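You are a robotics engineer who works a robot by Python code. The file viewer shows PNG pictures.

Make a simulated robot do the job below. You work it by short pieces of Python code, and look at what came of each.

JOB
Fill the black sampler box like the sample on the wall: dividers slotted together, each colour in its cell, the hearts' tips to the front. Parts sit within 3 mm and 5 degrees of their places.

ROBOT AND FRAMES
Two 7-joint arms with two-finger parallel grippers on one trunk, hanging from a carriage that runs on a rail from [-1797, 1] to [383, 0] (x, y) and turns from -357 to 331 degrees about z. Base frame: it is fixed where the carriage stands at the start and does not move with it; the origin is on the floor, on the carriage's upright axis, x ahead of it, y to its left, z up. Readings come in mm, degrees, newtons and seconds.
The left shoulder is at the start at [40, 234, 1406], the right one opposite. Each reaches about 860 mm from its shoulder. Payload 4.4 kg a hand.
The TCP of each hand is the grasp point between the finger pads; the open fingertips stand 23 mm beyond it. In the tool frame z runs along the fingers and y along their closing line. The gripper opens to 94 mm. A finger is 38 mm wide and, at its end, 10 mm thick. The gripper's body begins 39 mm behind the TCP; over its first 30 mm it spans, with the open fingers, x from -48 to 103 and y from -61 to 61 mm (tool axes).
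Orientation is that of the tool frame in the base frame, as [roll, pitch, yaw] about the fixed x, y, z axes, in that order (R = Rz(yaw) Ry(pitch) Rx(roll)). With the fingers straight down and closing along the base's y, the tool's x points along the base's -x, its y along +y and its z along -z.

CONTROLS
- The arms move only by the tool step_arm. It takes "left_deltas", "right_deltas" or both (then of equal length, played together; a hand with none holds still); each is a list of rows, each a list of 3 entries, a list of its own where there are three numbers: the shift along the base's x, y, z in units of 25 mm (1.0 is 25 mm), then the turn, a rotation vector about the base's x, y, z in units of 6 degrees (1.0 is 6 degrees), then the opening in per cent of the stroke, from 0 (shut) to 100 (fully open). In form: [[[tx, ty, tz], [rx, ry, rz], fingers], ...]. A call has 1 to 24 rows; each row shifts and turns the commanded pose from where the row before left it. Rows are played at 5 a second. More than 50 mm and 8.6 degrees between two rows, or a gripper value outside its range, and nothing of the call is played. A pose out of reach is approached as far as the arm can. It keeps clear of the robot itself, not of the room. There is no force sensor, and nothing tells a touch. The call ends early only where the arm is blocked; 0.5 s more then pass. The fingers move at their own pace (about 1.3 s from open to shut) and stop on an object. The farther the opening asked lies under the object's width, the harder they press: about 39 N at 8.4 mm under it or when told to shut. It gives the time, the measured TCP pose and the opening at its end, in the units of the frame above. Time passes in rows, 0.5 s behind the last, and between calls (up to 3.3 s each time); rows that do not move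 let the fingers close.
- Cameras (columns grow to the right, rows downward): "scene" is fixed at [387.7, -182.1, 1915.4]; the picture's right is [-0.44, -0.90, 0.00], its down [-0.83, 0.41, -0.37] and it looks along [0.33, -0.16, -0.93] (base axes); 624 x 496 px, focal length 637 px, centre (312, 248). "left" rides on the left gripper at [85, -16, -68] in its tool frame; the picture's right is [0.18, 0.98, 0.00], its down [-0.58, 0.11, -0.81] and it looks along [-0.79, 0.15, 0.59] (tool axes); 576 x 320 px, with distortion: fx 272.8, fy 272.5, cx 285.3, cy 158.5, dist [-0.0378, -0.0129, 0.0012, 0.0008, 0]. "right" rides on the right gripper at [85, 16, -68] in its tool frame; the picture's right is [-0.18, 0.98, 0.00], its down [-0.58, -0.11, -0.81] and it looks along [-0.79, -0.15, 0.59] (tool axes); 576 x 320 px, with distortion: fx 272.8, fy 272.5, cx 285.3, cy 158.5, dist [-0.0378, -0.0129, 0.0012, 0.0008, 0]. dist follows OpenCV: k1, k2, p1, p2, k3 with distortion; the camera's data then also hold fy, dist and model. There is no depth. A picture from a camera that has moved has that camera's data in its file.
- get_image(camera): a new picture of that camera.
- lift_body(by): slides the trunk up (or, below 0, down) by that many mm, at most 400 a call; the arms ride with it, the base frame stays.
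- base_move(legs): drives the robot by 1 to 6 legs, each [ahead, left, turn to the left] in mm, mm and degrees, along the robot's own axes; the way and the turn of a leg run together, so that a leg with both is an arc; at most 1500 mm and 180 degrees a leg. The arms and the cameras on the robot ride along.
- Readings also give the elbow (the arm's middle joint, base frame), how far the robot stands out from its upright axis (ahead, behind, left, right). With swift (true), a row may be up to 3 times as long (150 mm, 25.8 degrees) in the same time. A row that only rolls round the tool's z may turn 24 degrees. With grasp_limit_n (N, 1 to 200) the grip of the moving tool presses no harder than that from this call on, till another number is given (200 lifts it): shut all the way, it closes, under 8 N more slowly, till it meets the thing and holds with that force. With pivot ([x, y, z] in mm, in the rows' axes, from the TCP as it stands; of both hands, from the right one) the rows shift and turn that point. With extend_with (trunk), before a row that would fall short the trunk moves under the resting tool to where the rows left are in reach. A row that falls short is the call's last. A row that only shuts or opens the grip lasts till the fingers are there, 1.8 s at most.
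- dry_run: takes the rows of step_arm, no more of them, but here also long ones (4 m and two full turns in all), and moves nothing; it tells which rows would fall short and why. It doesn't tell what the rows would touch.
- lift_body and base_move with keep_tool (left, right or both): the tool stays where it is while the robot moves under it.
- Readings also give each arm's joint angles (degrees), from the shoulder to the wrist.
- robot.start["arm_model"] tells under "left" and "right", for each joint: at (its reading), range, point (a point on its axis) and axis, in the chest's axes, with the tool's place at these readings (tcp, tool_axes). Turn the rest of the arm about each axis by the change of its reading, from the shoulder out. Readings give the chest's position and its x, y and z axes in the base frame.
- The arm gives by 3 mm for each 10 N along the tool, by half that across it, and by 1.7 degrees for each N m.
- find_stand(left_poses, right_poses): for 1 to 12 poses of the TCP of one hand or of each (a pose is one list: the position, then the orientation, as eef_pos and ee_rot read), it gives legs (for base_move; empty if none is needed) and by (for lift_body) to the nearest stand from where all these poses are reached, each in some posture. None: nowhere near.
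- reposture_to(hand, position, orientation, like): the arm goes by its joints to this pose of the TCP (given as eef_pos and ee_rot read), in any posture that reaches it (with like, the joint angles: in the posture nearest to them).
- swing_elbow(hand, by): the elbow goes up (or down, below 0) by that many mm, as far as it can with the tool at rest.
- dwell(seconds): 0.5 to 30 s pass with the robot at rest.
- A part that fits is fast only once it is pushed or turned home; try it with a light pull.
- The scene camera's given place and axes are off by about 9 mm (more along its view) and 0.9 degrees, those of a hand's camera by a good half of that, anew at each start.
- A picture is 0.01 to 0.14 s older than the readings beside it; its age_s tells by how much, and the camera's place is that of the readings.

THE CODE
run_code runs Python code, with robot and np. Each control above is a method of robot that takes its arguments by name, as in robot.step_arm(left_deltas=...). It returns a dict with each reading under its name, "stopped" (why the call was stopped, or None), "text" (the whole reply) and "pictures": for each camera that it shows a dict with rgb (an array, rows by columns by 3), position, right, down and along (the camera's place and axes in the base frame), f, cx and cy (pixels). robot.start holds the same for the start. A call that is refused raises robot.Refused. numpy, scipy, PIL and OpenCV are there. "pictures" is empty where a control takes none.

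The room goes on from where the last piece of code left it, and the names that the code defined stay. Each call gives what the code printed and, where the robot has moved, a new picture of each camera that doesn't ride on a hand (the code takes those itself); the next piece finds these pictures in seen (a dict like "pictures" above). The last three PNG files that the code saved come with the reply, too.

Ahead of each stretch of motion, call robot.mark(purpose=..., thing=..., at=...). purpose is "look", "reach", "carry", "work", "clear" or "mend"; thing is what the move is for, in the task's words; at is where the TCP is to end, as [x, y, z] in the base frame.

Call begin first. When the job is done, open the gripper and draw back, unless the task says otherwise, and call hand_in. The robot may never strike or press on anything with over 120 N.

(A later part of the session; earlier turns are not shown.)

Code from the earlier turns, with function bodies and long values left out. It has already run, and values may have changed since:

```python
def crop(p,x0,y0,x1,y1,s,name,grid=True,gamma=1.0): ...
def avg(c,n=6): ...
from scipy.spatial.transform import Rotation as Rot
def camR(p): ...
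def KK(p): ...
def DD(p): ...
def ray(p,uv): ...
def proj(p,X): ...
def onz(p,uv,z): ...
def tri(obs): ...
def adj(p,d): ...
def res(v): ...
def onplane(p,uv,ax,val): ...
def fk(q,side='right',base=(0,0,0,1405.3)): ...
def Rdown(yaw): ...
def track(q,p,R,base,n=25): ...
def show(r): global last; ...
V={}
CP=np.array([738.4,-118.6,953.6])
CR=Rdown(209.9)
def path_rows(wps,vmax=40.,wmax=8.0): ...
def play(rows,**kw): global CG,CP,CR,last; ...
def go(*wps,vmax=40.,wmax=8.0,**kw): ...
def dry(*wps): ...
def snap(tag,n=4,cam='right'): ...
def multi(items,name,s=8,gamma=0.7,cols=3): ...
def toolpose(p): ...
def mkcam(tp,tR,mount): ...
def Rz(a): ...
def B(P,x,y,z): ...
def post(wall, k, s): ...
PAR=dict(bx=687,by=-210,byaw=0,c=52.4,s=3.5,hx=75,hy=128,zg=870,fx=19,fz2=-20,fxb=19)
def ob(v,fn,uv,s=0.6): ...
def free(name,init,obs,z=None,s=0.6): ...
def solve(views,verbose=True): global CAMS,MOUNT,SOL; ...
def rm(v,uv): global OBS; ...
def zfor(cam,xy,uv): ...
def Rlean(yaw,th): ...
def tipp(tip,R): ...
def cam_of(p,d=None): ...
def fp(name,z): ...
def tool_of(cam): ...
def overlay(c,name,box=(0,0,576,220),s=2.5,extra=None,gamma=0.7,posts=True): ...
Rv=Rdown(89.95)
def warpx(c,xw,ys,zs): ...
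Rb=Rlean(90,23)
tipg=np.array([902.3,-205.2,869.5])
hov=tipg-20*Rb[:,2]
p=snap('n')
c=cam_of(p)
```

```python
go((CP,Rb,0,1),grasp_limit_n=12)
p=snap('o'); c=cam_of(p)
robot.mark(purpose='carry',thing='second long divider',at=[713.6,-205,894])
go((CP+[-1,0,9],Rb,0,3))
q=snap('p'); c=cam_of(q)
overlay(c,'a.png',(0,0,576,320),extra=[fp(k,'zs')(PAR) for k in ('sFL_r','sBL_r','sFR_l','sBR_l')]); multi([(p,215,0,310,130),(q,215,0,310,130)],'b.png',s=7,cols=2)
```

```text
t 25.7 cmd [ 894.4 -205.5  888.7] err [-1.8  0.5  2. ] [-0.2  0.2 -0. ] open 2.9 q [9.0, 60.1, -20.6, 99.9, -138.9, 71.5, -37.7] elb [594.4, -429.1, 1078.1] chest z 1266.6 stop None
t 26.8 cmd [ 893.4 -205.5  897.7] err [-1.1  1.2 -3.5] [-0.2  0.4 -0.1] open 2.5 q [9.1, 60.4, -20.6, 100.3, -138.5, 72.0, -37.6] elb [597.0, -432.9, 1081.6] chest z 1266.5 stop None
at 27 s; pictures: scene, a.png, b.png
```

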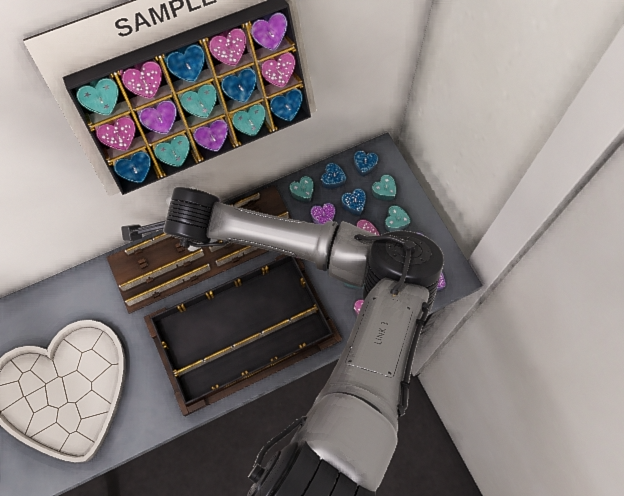

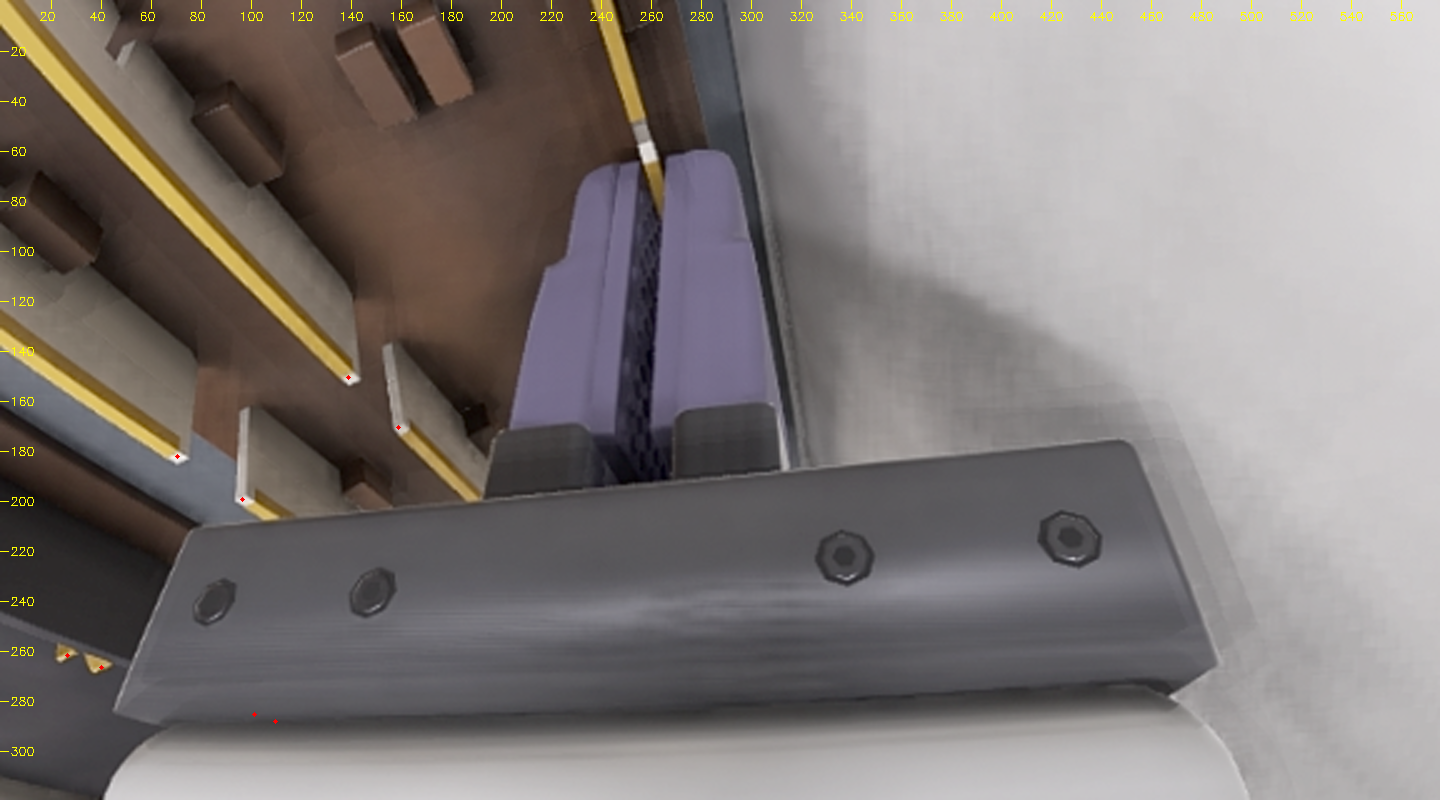

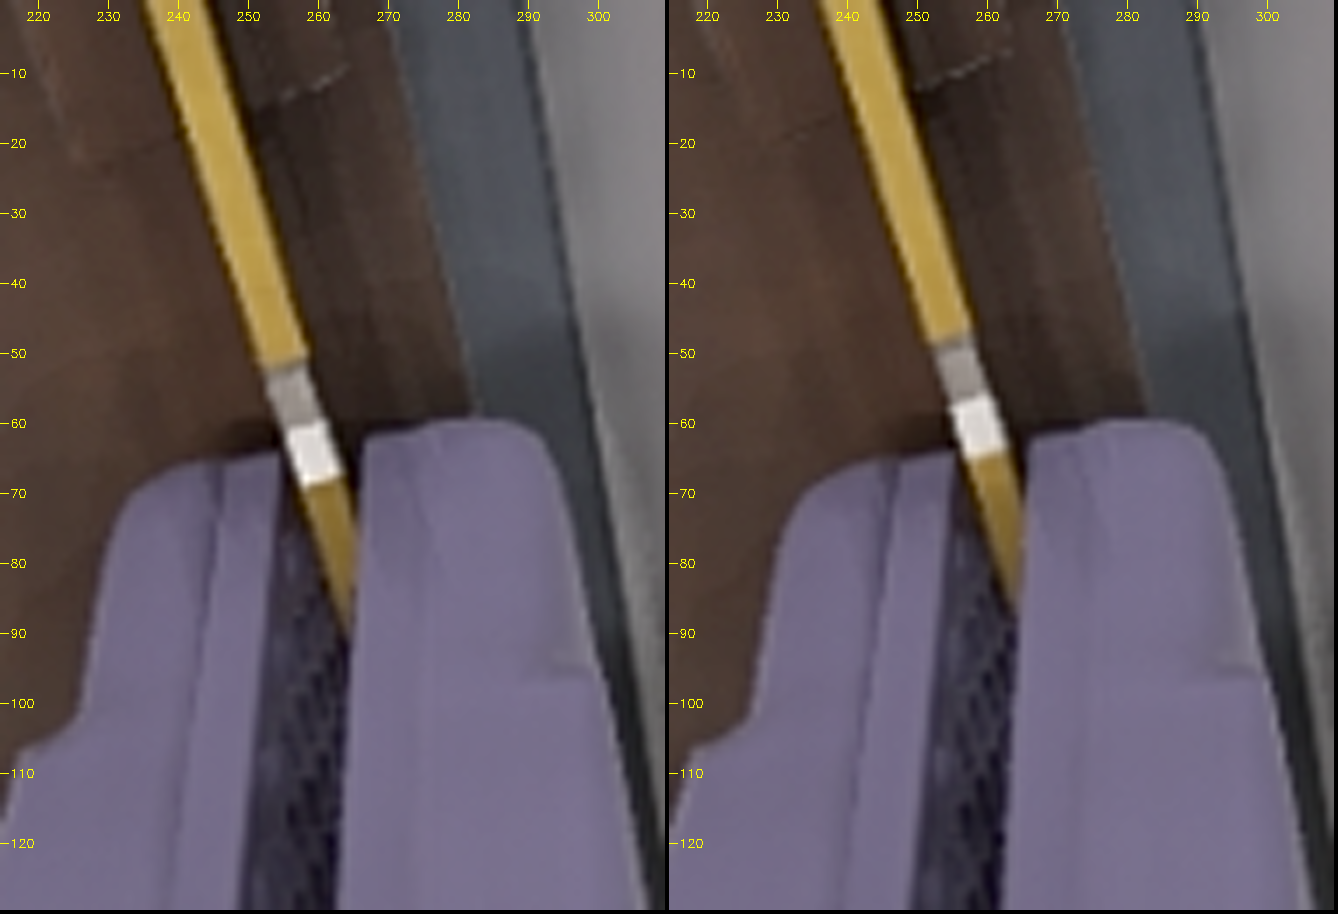

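```python
robot.mark(purpose='mend',thing='second long divider',at=list(CP+[3.2,0,0]))
go((CP+[3.2,0,-0.5],Rb,0,2))
q2=snap('q'); c=cam_of(q2); print('tip',c['tp']+23*c['tR'][:,2])
overlay(c,'a.png',(0,0,576,320),extra=[fp(k,'zs')(PAR) for k in ('sFL_r','sBL_r','sFR_l','sBR_l')]); multi([(q,215,0,310,130),(q2,215,0,310,130)],'b.png',s=7,cols=2)
```

```text
t 27.6 cmd [ 896.6 -205.5  897.2] err [-3.8  0.8  0.6] [-0.1  0.5 -0. ] open 2.4 q [9.5, 60.6, -20.5, 100.3, -138.0, 72.3, -37.8] elb [598.5, -428.3, 1079.9] chest z 1266.7 stop None
tip [ 901.09 -205.25  876.23]
at 28 s; pictures: scene, a.png, b.png
```

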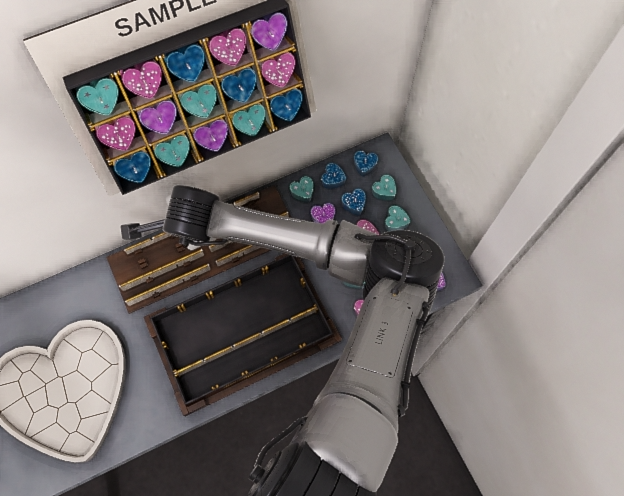

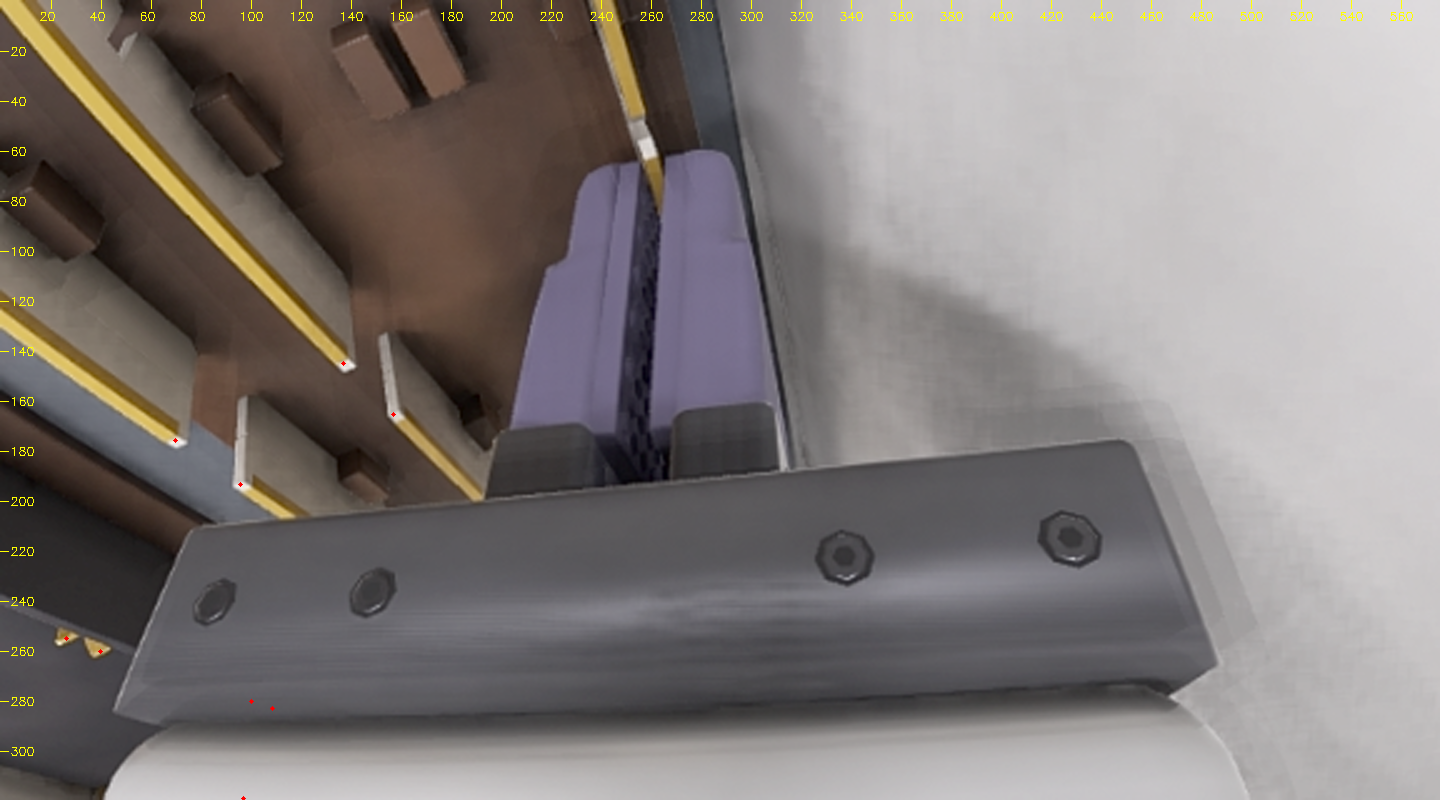

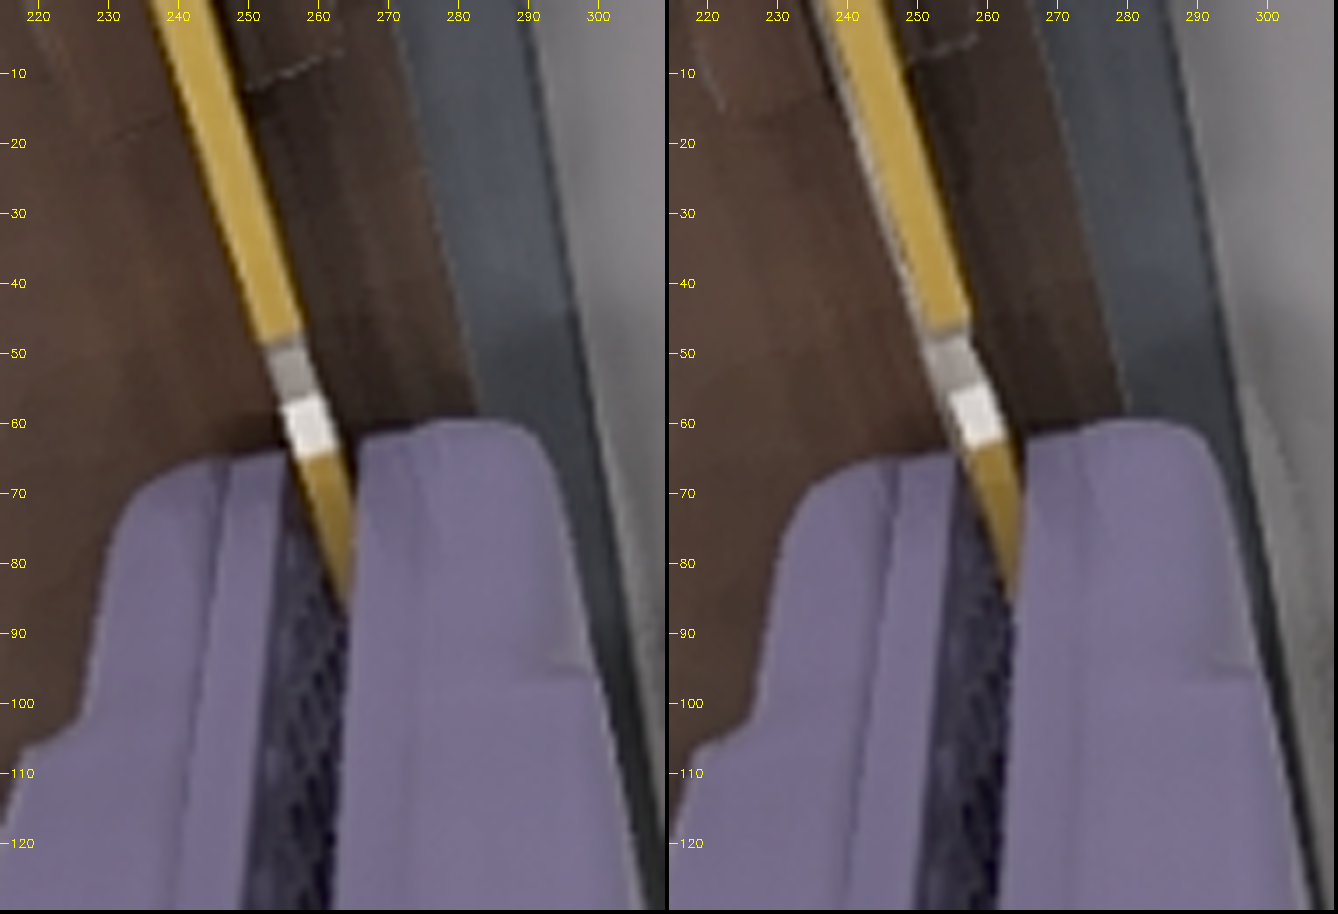

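```python
robot.mark(purpose='carry',thing='second long divider',at=[713.6,-205,897])
go((CP+[-1,0,6],Rb,0,2),(CP+[-5,0,12],Rb,0,1))
q3=snap('r'); c=cam_of(q3); print('tip',c['tp']+23*c['tR'][:,2])
overlay(c,'a.png',(0,0,576,320),extra=[fp(k,'zs')(PAR) for k in ('sFL_r','sBL_r','sFR_l','sBR_l')]); multi([(q2,215,0,310,130),(q3,215,0,310,130)],'b.png',s=7,cols=2)
```

```text
t 28.9 cmd [ 891.6 -205.5  909.2] err [-0.2  1.3  0.4] [-0.1  0.   0. ] open 1.4 q [9.3, 61.7, -19.9, 102.3, -137.5, 73.4, -36.8] elb [600.0, -434.6, 1086.8] chest z 1266.6 stop None
tip [ 899.77 -204.62  888.37]
at 29 s; pictures: scene, a.png, b.png
```

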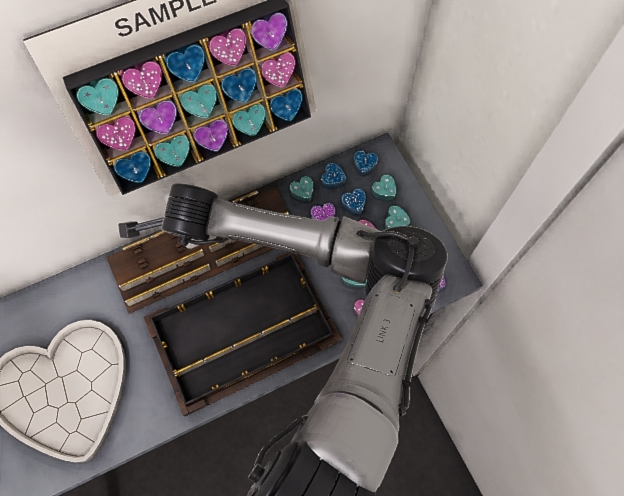

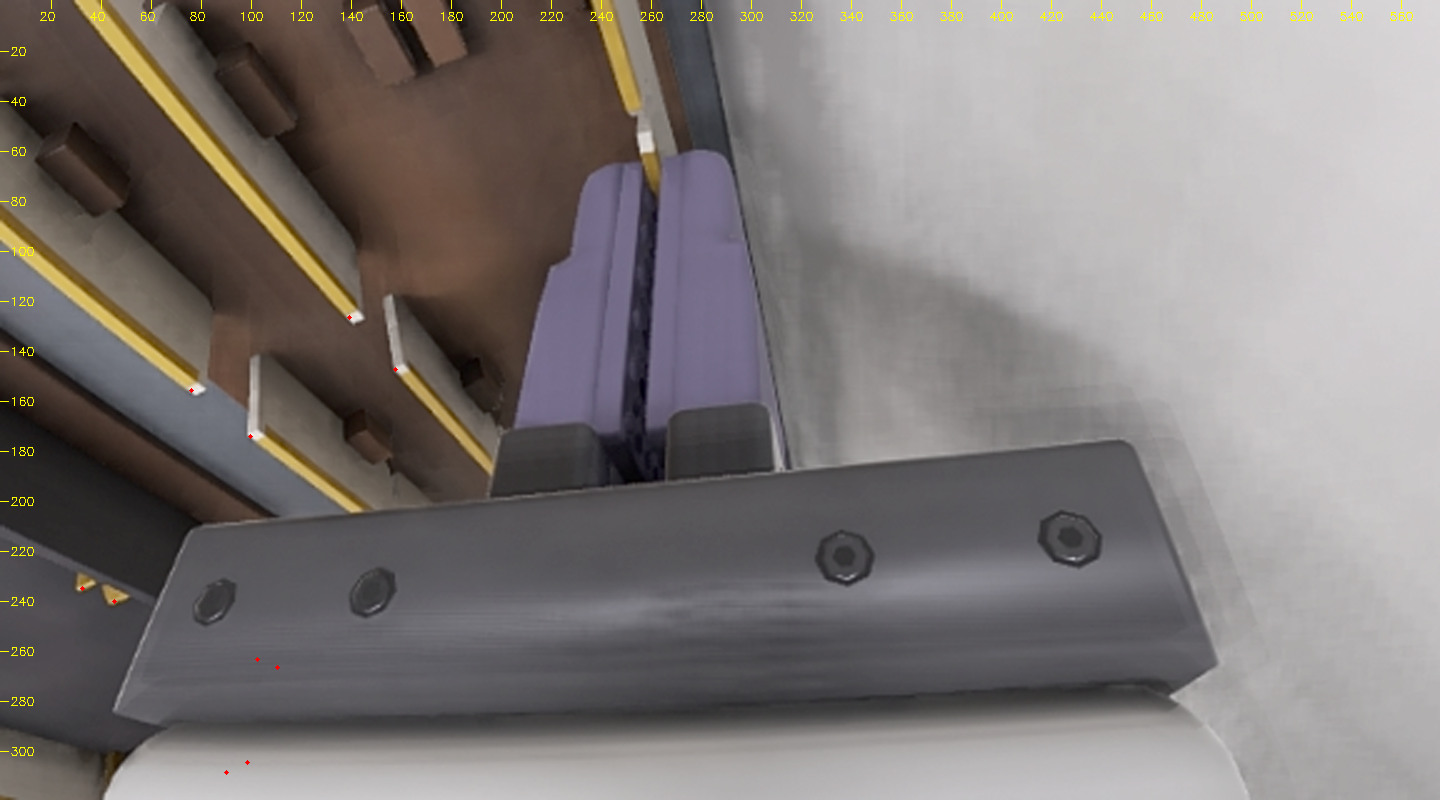

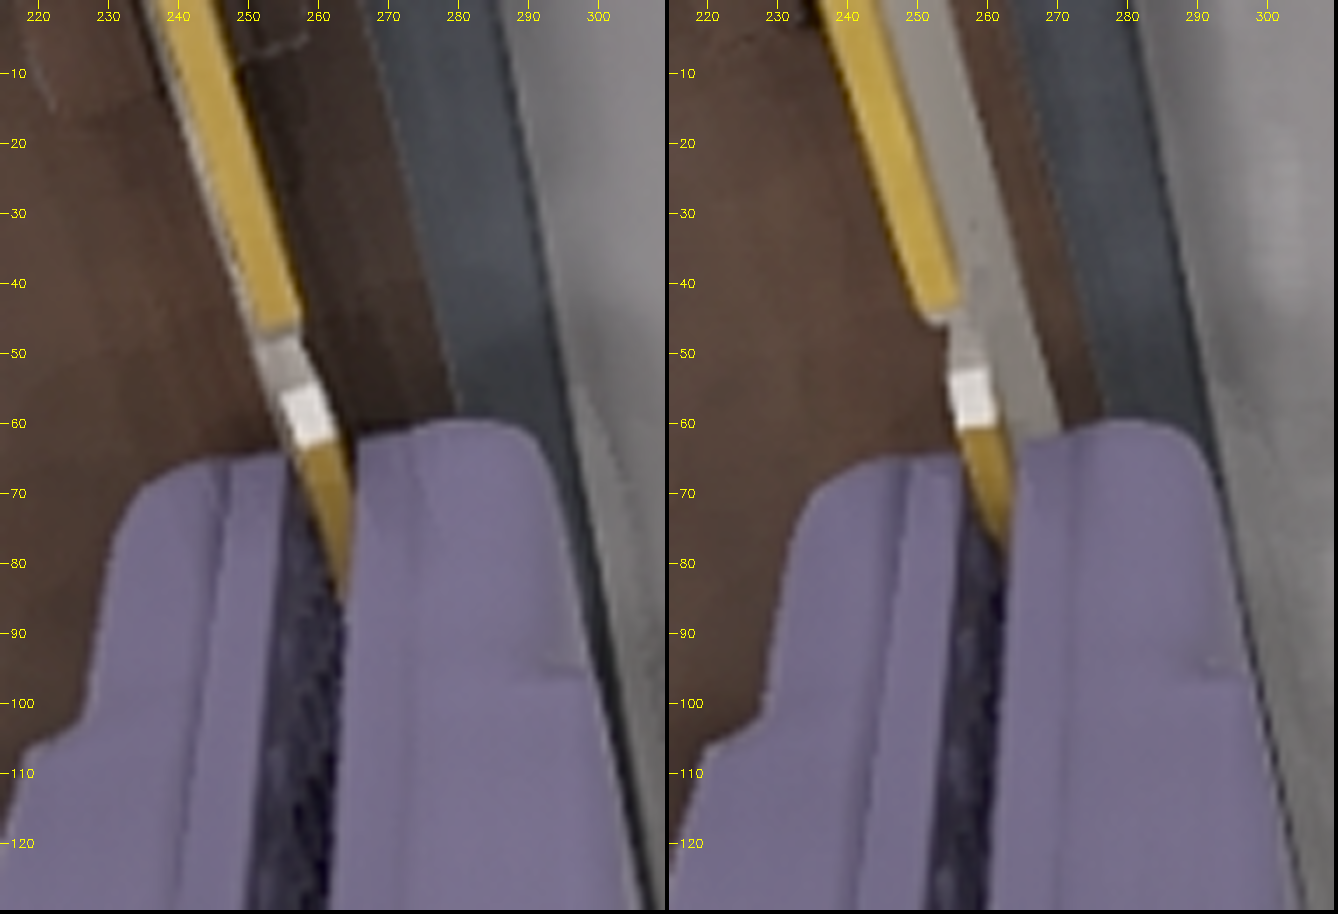

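```python
T=CAMS['T']; print(onplane(T,[(253.3,44.7),(259,60.7),(240.5,3)],1,0),onplane(T,[(255,3),(262.5,32),(270.5,60)],1,1.2))
xb=B(PAR,PAR['c']/2,0,0); print(xb)
Rv=Rdown(90.05)
go((CP+[-6,0,24],Rb,0,2),((800,-205,938),Rlean(90,10),0),((735,-205,936),Rv,0),((xb[0],xb[1]-0.5,930),Rv,0,2),grasp_limit_n=200)
p=snap('s'); c=cam_of(p); print('tcp',c['tp'],np.degrees(Rot.from_matrix(c['tR']@Rdown(90).T).as_rotvec()))
overlay(c,'a.png',(0,0,576,220))
cs=dict(CAMS['S']); cs['rgb']=avg('scene',6)['rgb']
overlay(cs,'b.png',(145,255,340,400),7,extra=[c['tp']+c['tR']@[0+e,0,18] for e in (-127,-77.6,77.6,127)])
multi([(V['i'],215,0,310,130),(p,215,0,310,130)],'c.png',s=7,cols=2)
```

```text
[[28.62  0.   19.58]
 [20.97  0.   20.84]
 [43.51  0.   19.62]] [[34.9   1.2  37.89]
 [23.22  1.2  37.31]
 [ 8.75  1.2  38.54]]
[ 713.57 -205.27    0.  ]
t 31.3 cmd [ 713.6 -205.8  930. ] err [-3.  -0.7  0.6] [-0.2   0.2  -0.05] open 0.9 q [-12.7, 76.2, -11.5, 127.1, -115.9, 79.7, -20.6] elb [574.3, -492.2, 1165.9] chest z 1265.7 stop None
tcp [ 710.5  -206.79  930.99] [-0.16  0.16 -0.01]
at 31 s; pictures: scene, a.png, b.png, c.png
```

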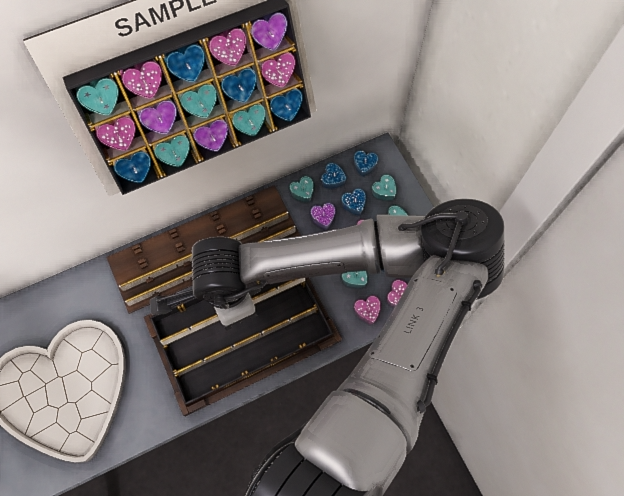

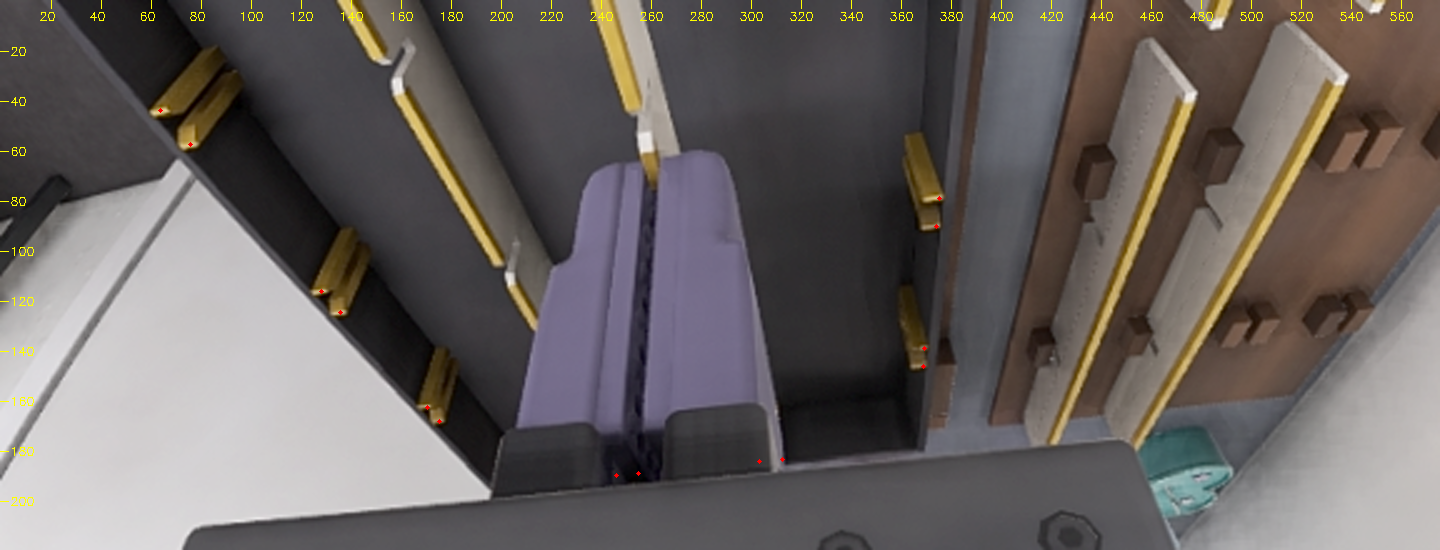

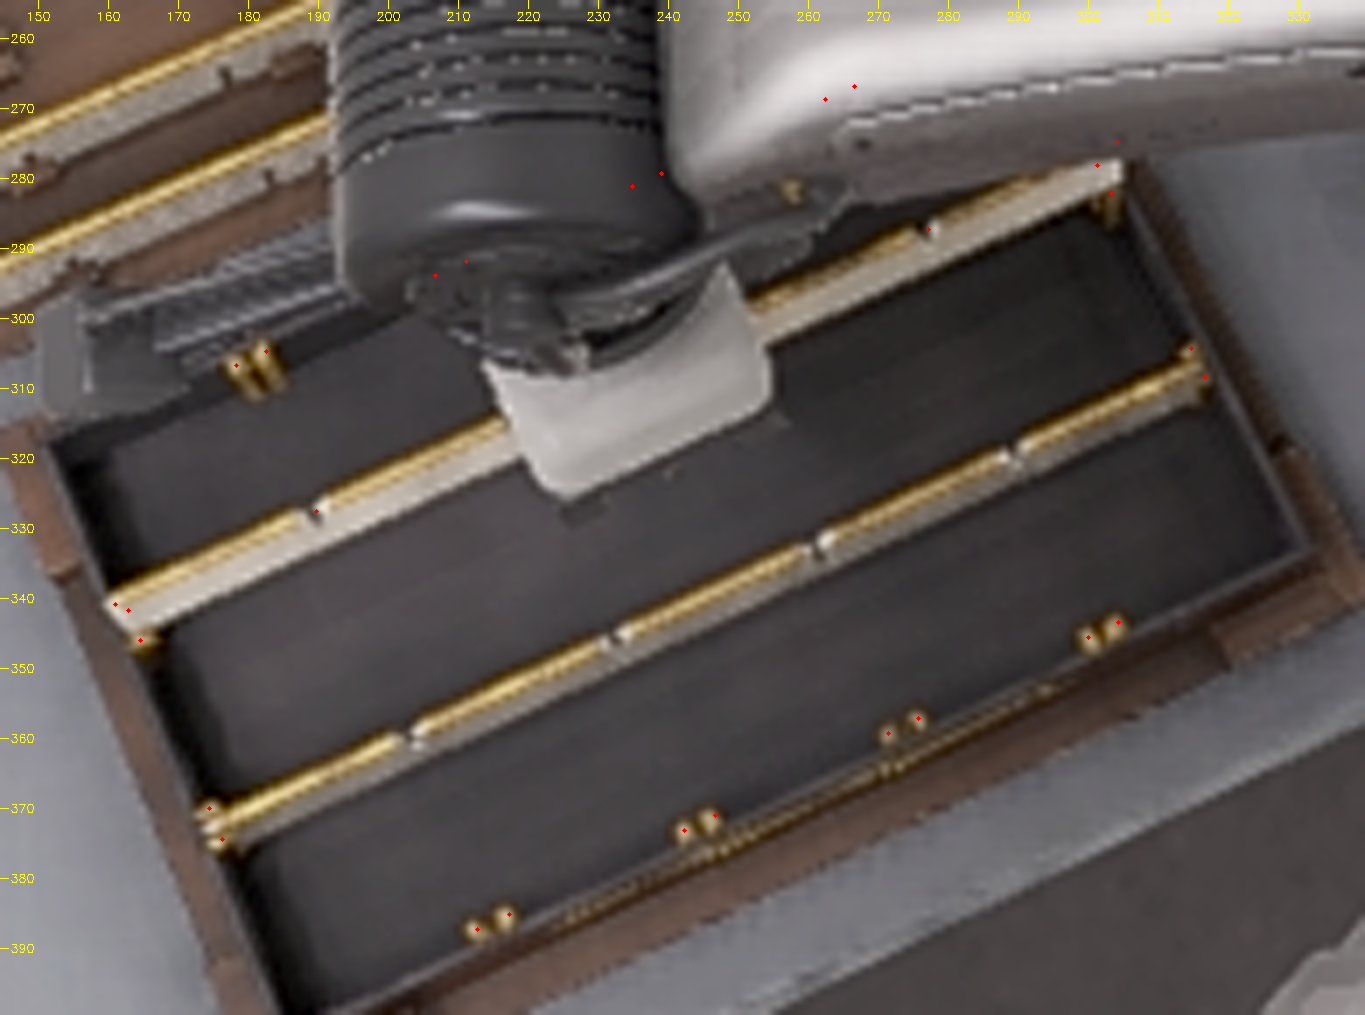

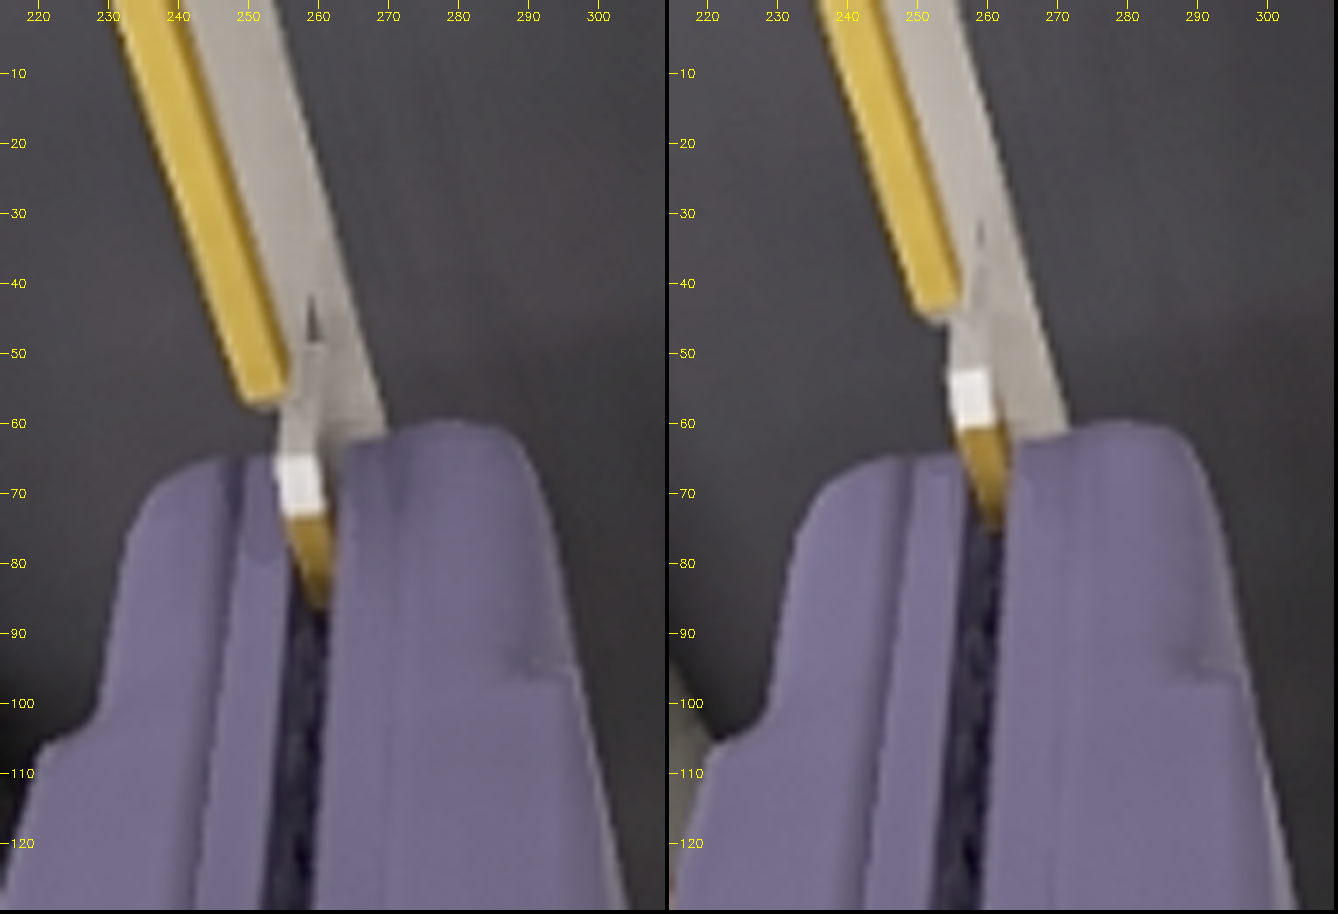

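```python
def state(tag,ref=None):
    p=snap(tag); c=cam_of(p)
    print(tag,'tcp',c['tp'].round(1),'tcp-cmd',(c['tp']-CP).round(1),'rot',np.degrees(Rot.from_matrix(c['tR']@(CR if ref is None else ref).T).as_rotvec()).round(2))
    return p,c
go((CP+[2.2,0.8,-4.5],Rv,0,3))
p,c=state('t',Rdown(90)); overlay(c,'a.png',(0,0,576,220))
```

```text
t 32.2 cmd [ 715.8 -205.   925.5] err [-0.1 -0.4  0.7] [-0.1   0.3  -0.05] open 0.9 q [-11.5, 74.9, -12.6, 126.0, -116.5, 80.2, -21.5] elb [571.9, -491.7, 1156.0] chest z 1265.7 stop None
t tcp [ 714.8 -205.8  925.9] tcp-cmd [-1.  -0.9  0.4] rot [-0.08  0.2  -0.03]
at 32 s; pictures: scene, a.png
```

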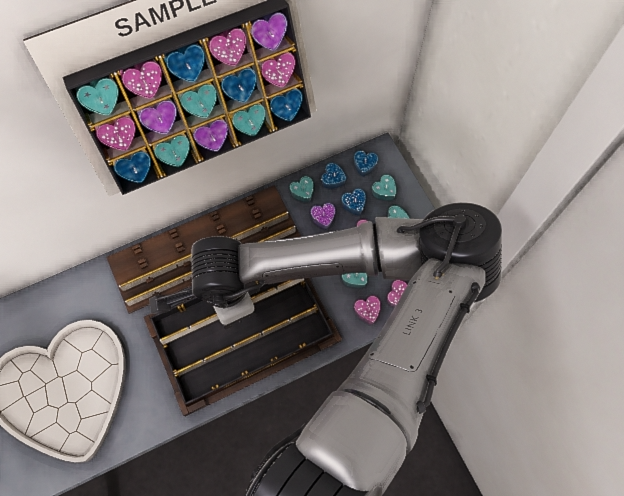

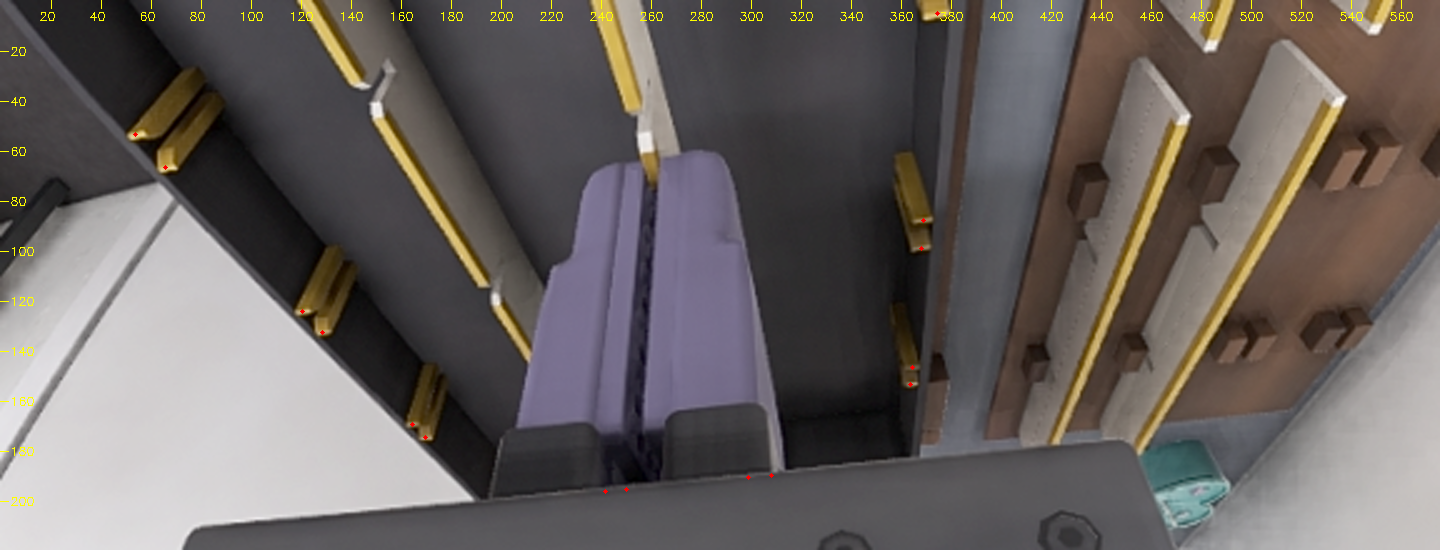

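```python
go((CP+[-1.1,0.3,-2],Rv,0,1),(CP+[-1.1,0.3,-11],Rv,0,3))
p,c=state('u',Rdown(90))
e=c['tp']-CP
if abs(e[2])<1.8:
    go((np.r_[CP[:2],903],Rv,0,2),(np.r_[CP[:2],898.2],Rv,0,2))
    p,c=state('v',Rdown(90))
overlay(c,'a.png',(0,0,576,220))
cs['rgb']=avg('scene',6)['rgb']
overlay(cs,'b.png',(145,255,340,400),7,extra=[c['tp']+c['tR']@[0+e,0,19] for e in (-127,-77.6,77.6,127)])
multi([(V['t'],215,0,310,130),(p,215,0,310,130)],'c.png',s=7,cols=2)
```

```text
t 33.3 cmd [ 714.7 -204.7  914.5] err [-2.4  0.2  4.4] [-1.1  -0.1  -0.05] open 0.9 q [-10.6, 73.6, -14.2, 125.8, -118.6, 81.2, -21.2] elb [571.5, -487.7, 1148.8] chest z 1265.8 stop None
u tcp [ 712.3 -204.8  918.9] tcp-cmd [-2.3 -0.2  4.4] rot [-1.07 -0.11 -0.03]
at 33 s; pictures: scene, a.png, b.png, c.png
```

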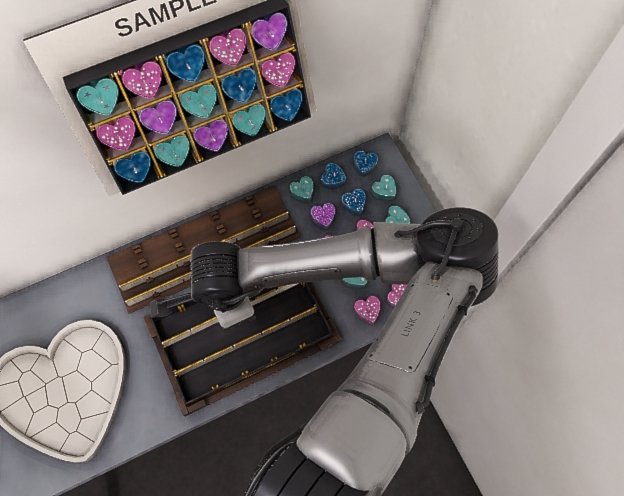

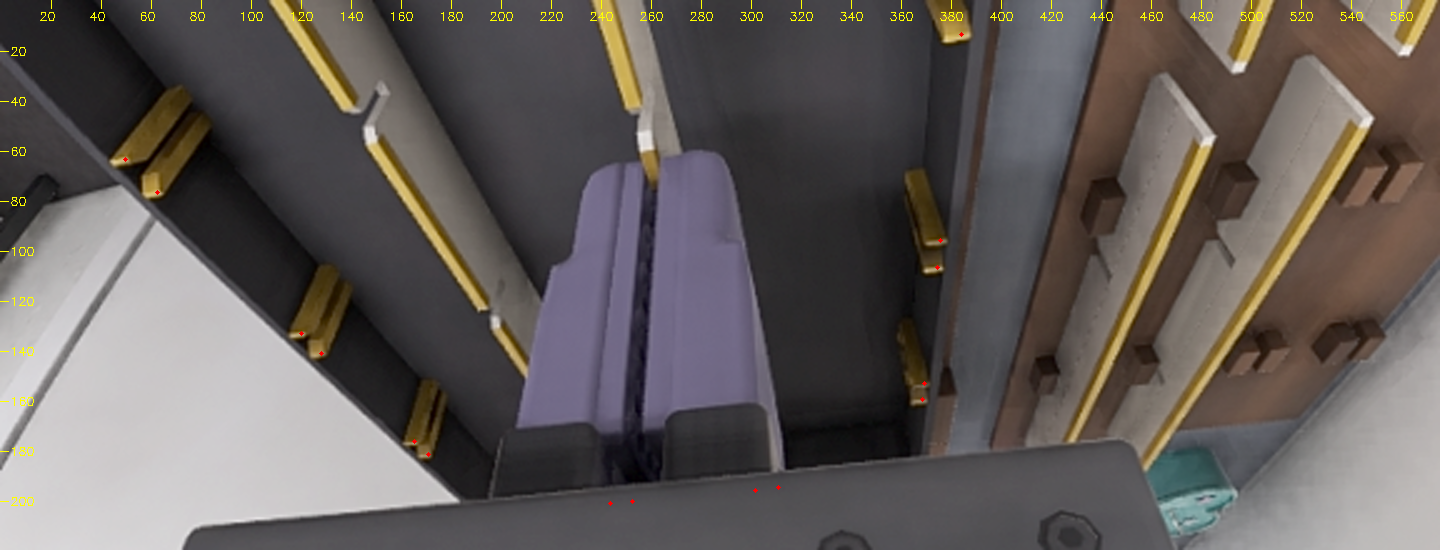

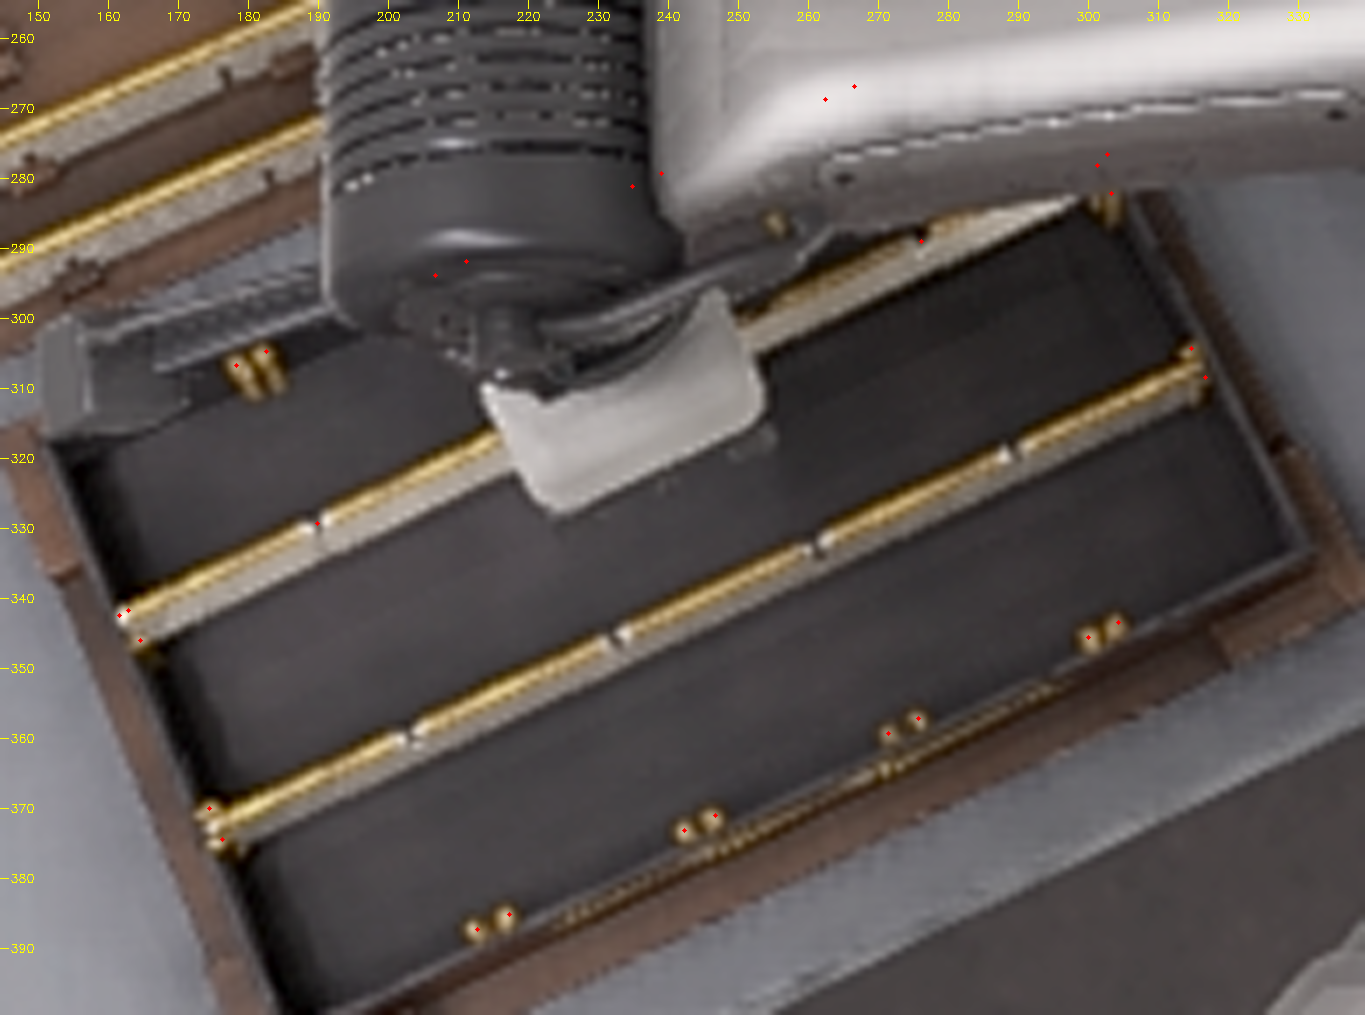

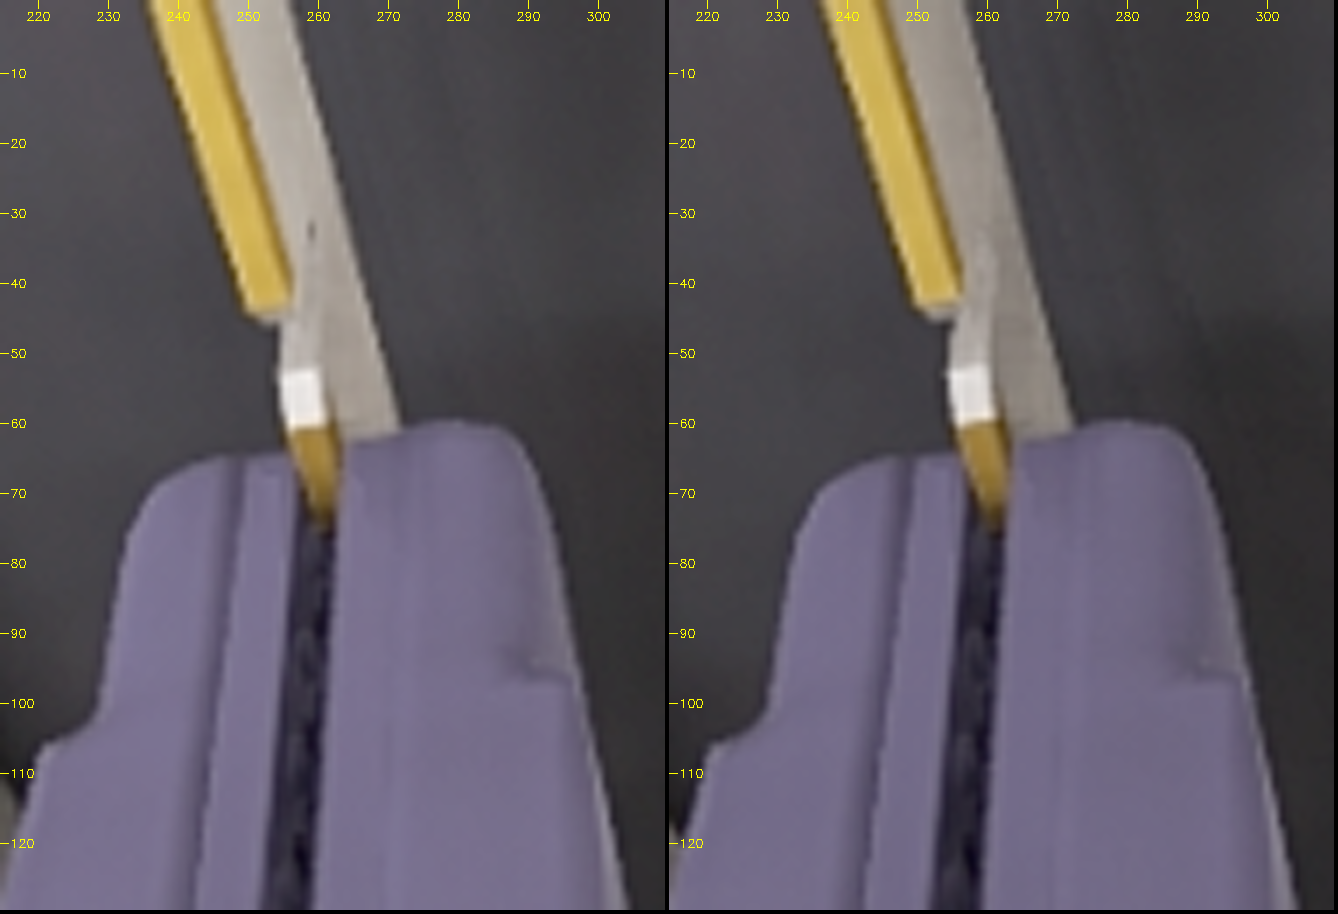

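```python
robot.mark(purpose='mend',thing='second long divider',at=[713.6,-204,899])
go((CP+[0,1.4,7.5],Rv,0,2))
p,c=state('v',Rdown(90))
overlay(c,'a.png',(0,0,576,220))
cs['rgb']=avg('scene',6)['rgb']
overlay(cs,'b.png',(145,255,340,400),7,extra=[c['tp']+c['tR']@[0+e,0,20] for e in (-127,-77.6,77.6,127)])
multi([(V['t'],215,0,310,130),(p,215,0,310,130)],'c.png',s=7,cols=2)
```

```text
t 34.1 cmd [ 714.7 -203.3  922. ] err [-0.7  0.2  2.6] [ 0.1  -0.   -0.15] open 0.8 q [-11.2, 74.3, -13.1, 126.2, -117.2, 80.3, -21.2] elb [571.9, -489.7, 1156.0] chest z 1265.7 stop None
v tcp [ 713.  -204.   923.3] tcp-cmd [-1.6 -0.7  1.3] rot [ 0.04  0.01 -0.1 ]
at 34 s; pictures: scene, a.png, b.png, c.png
```

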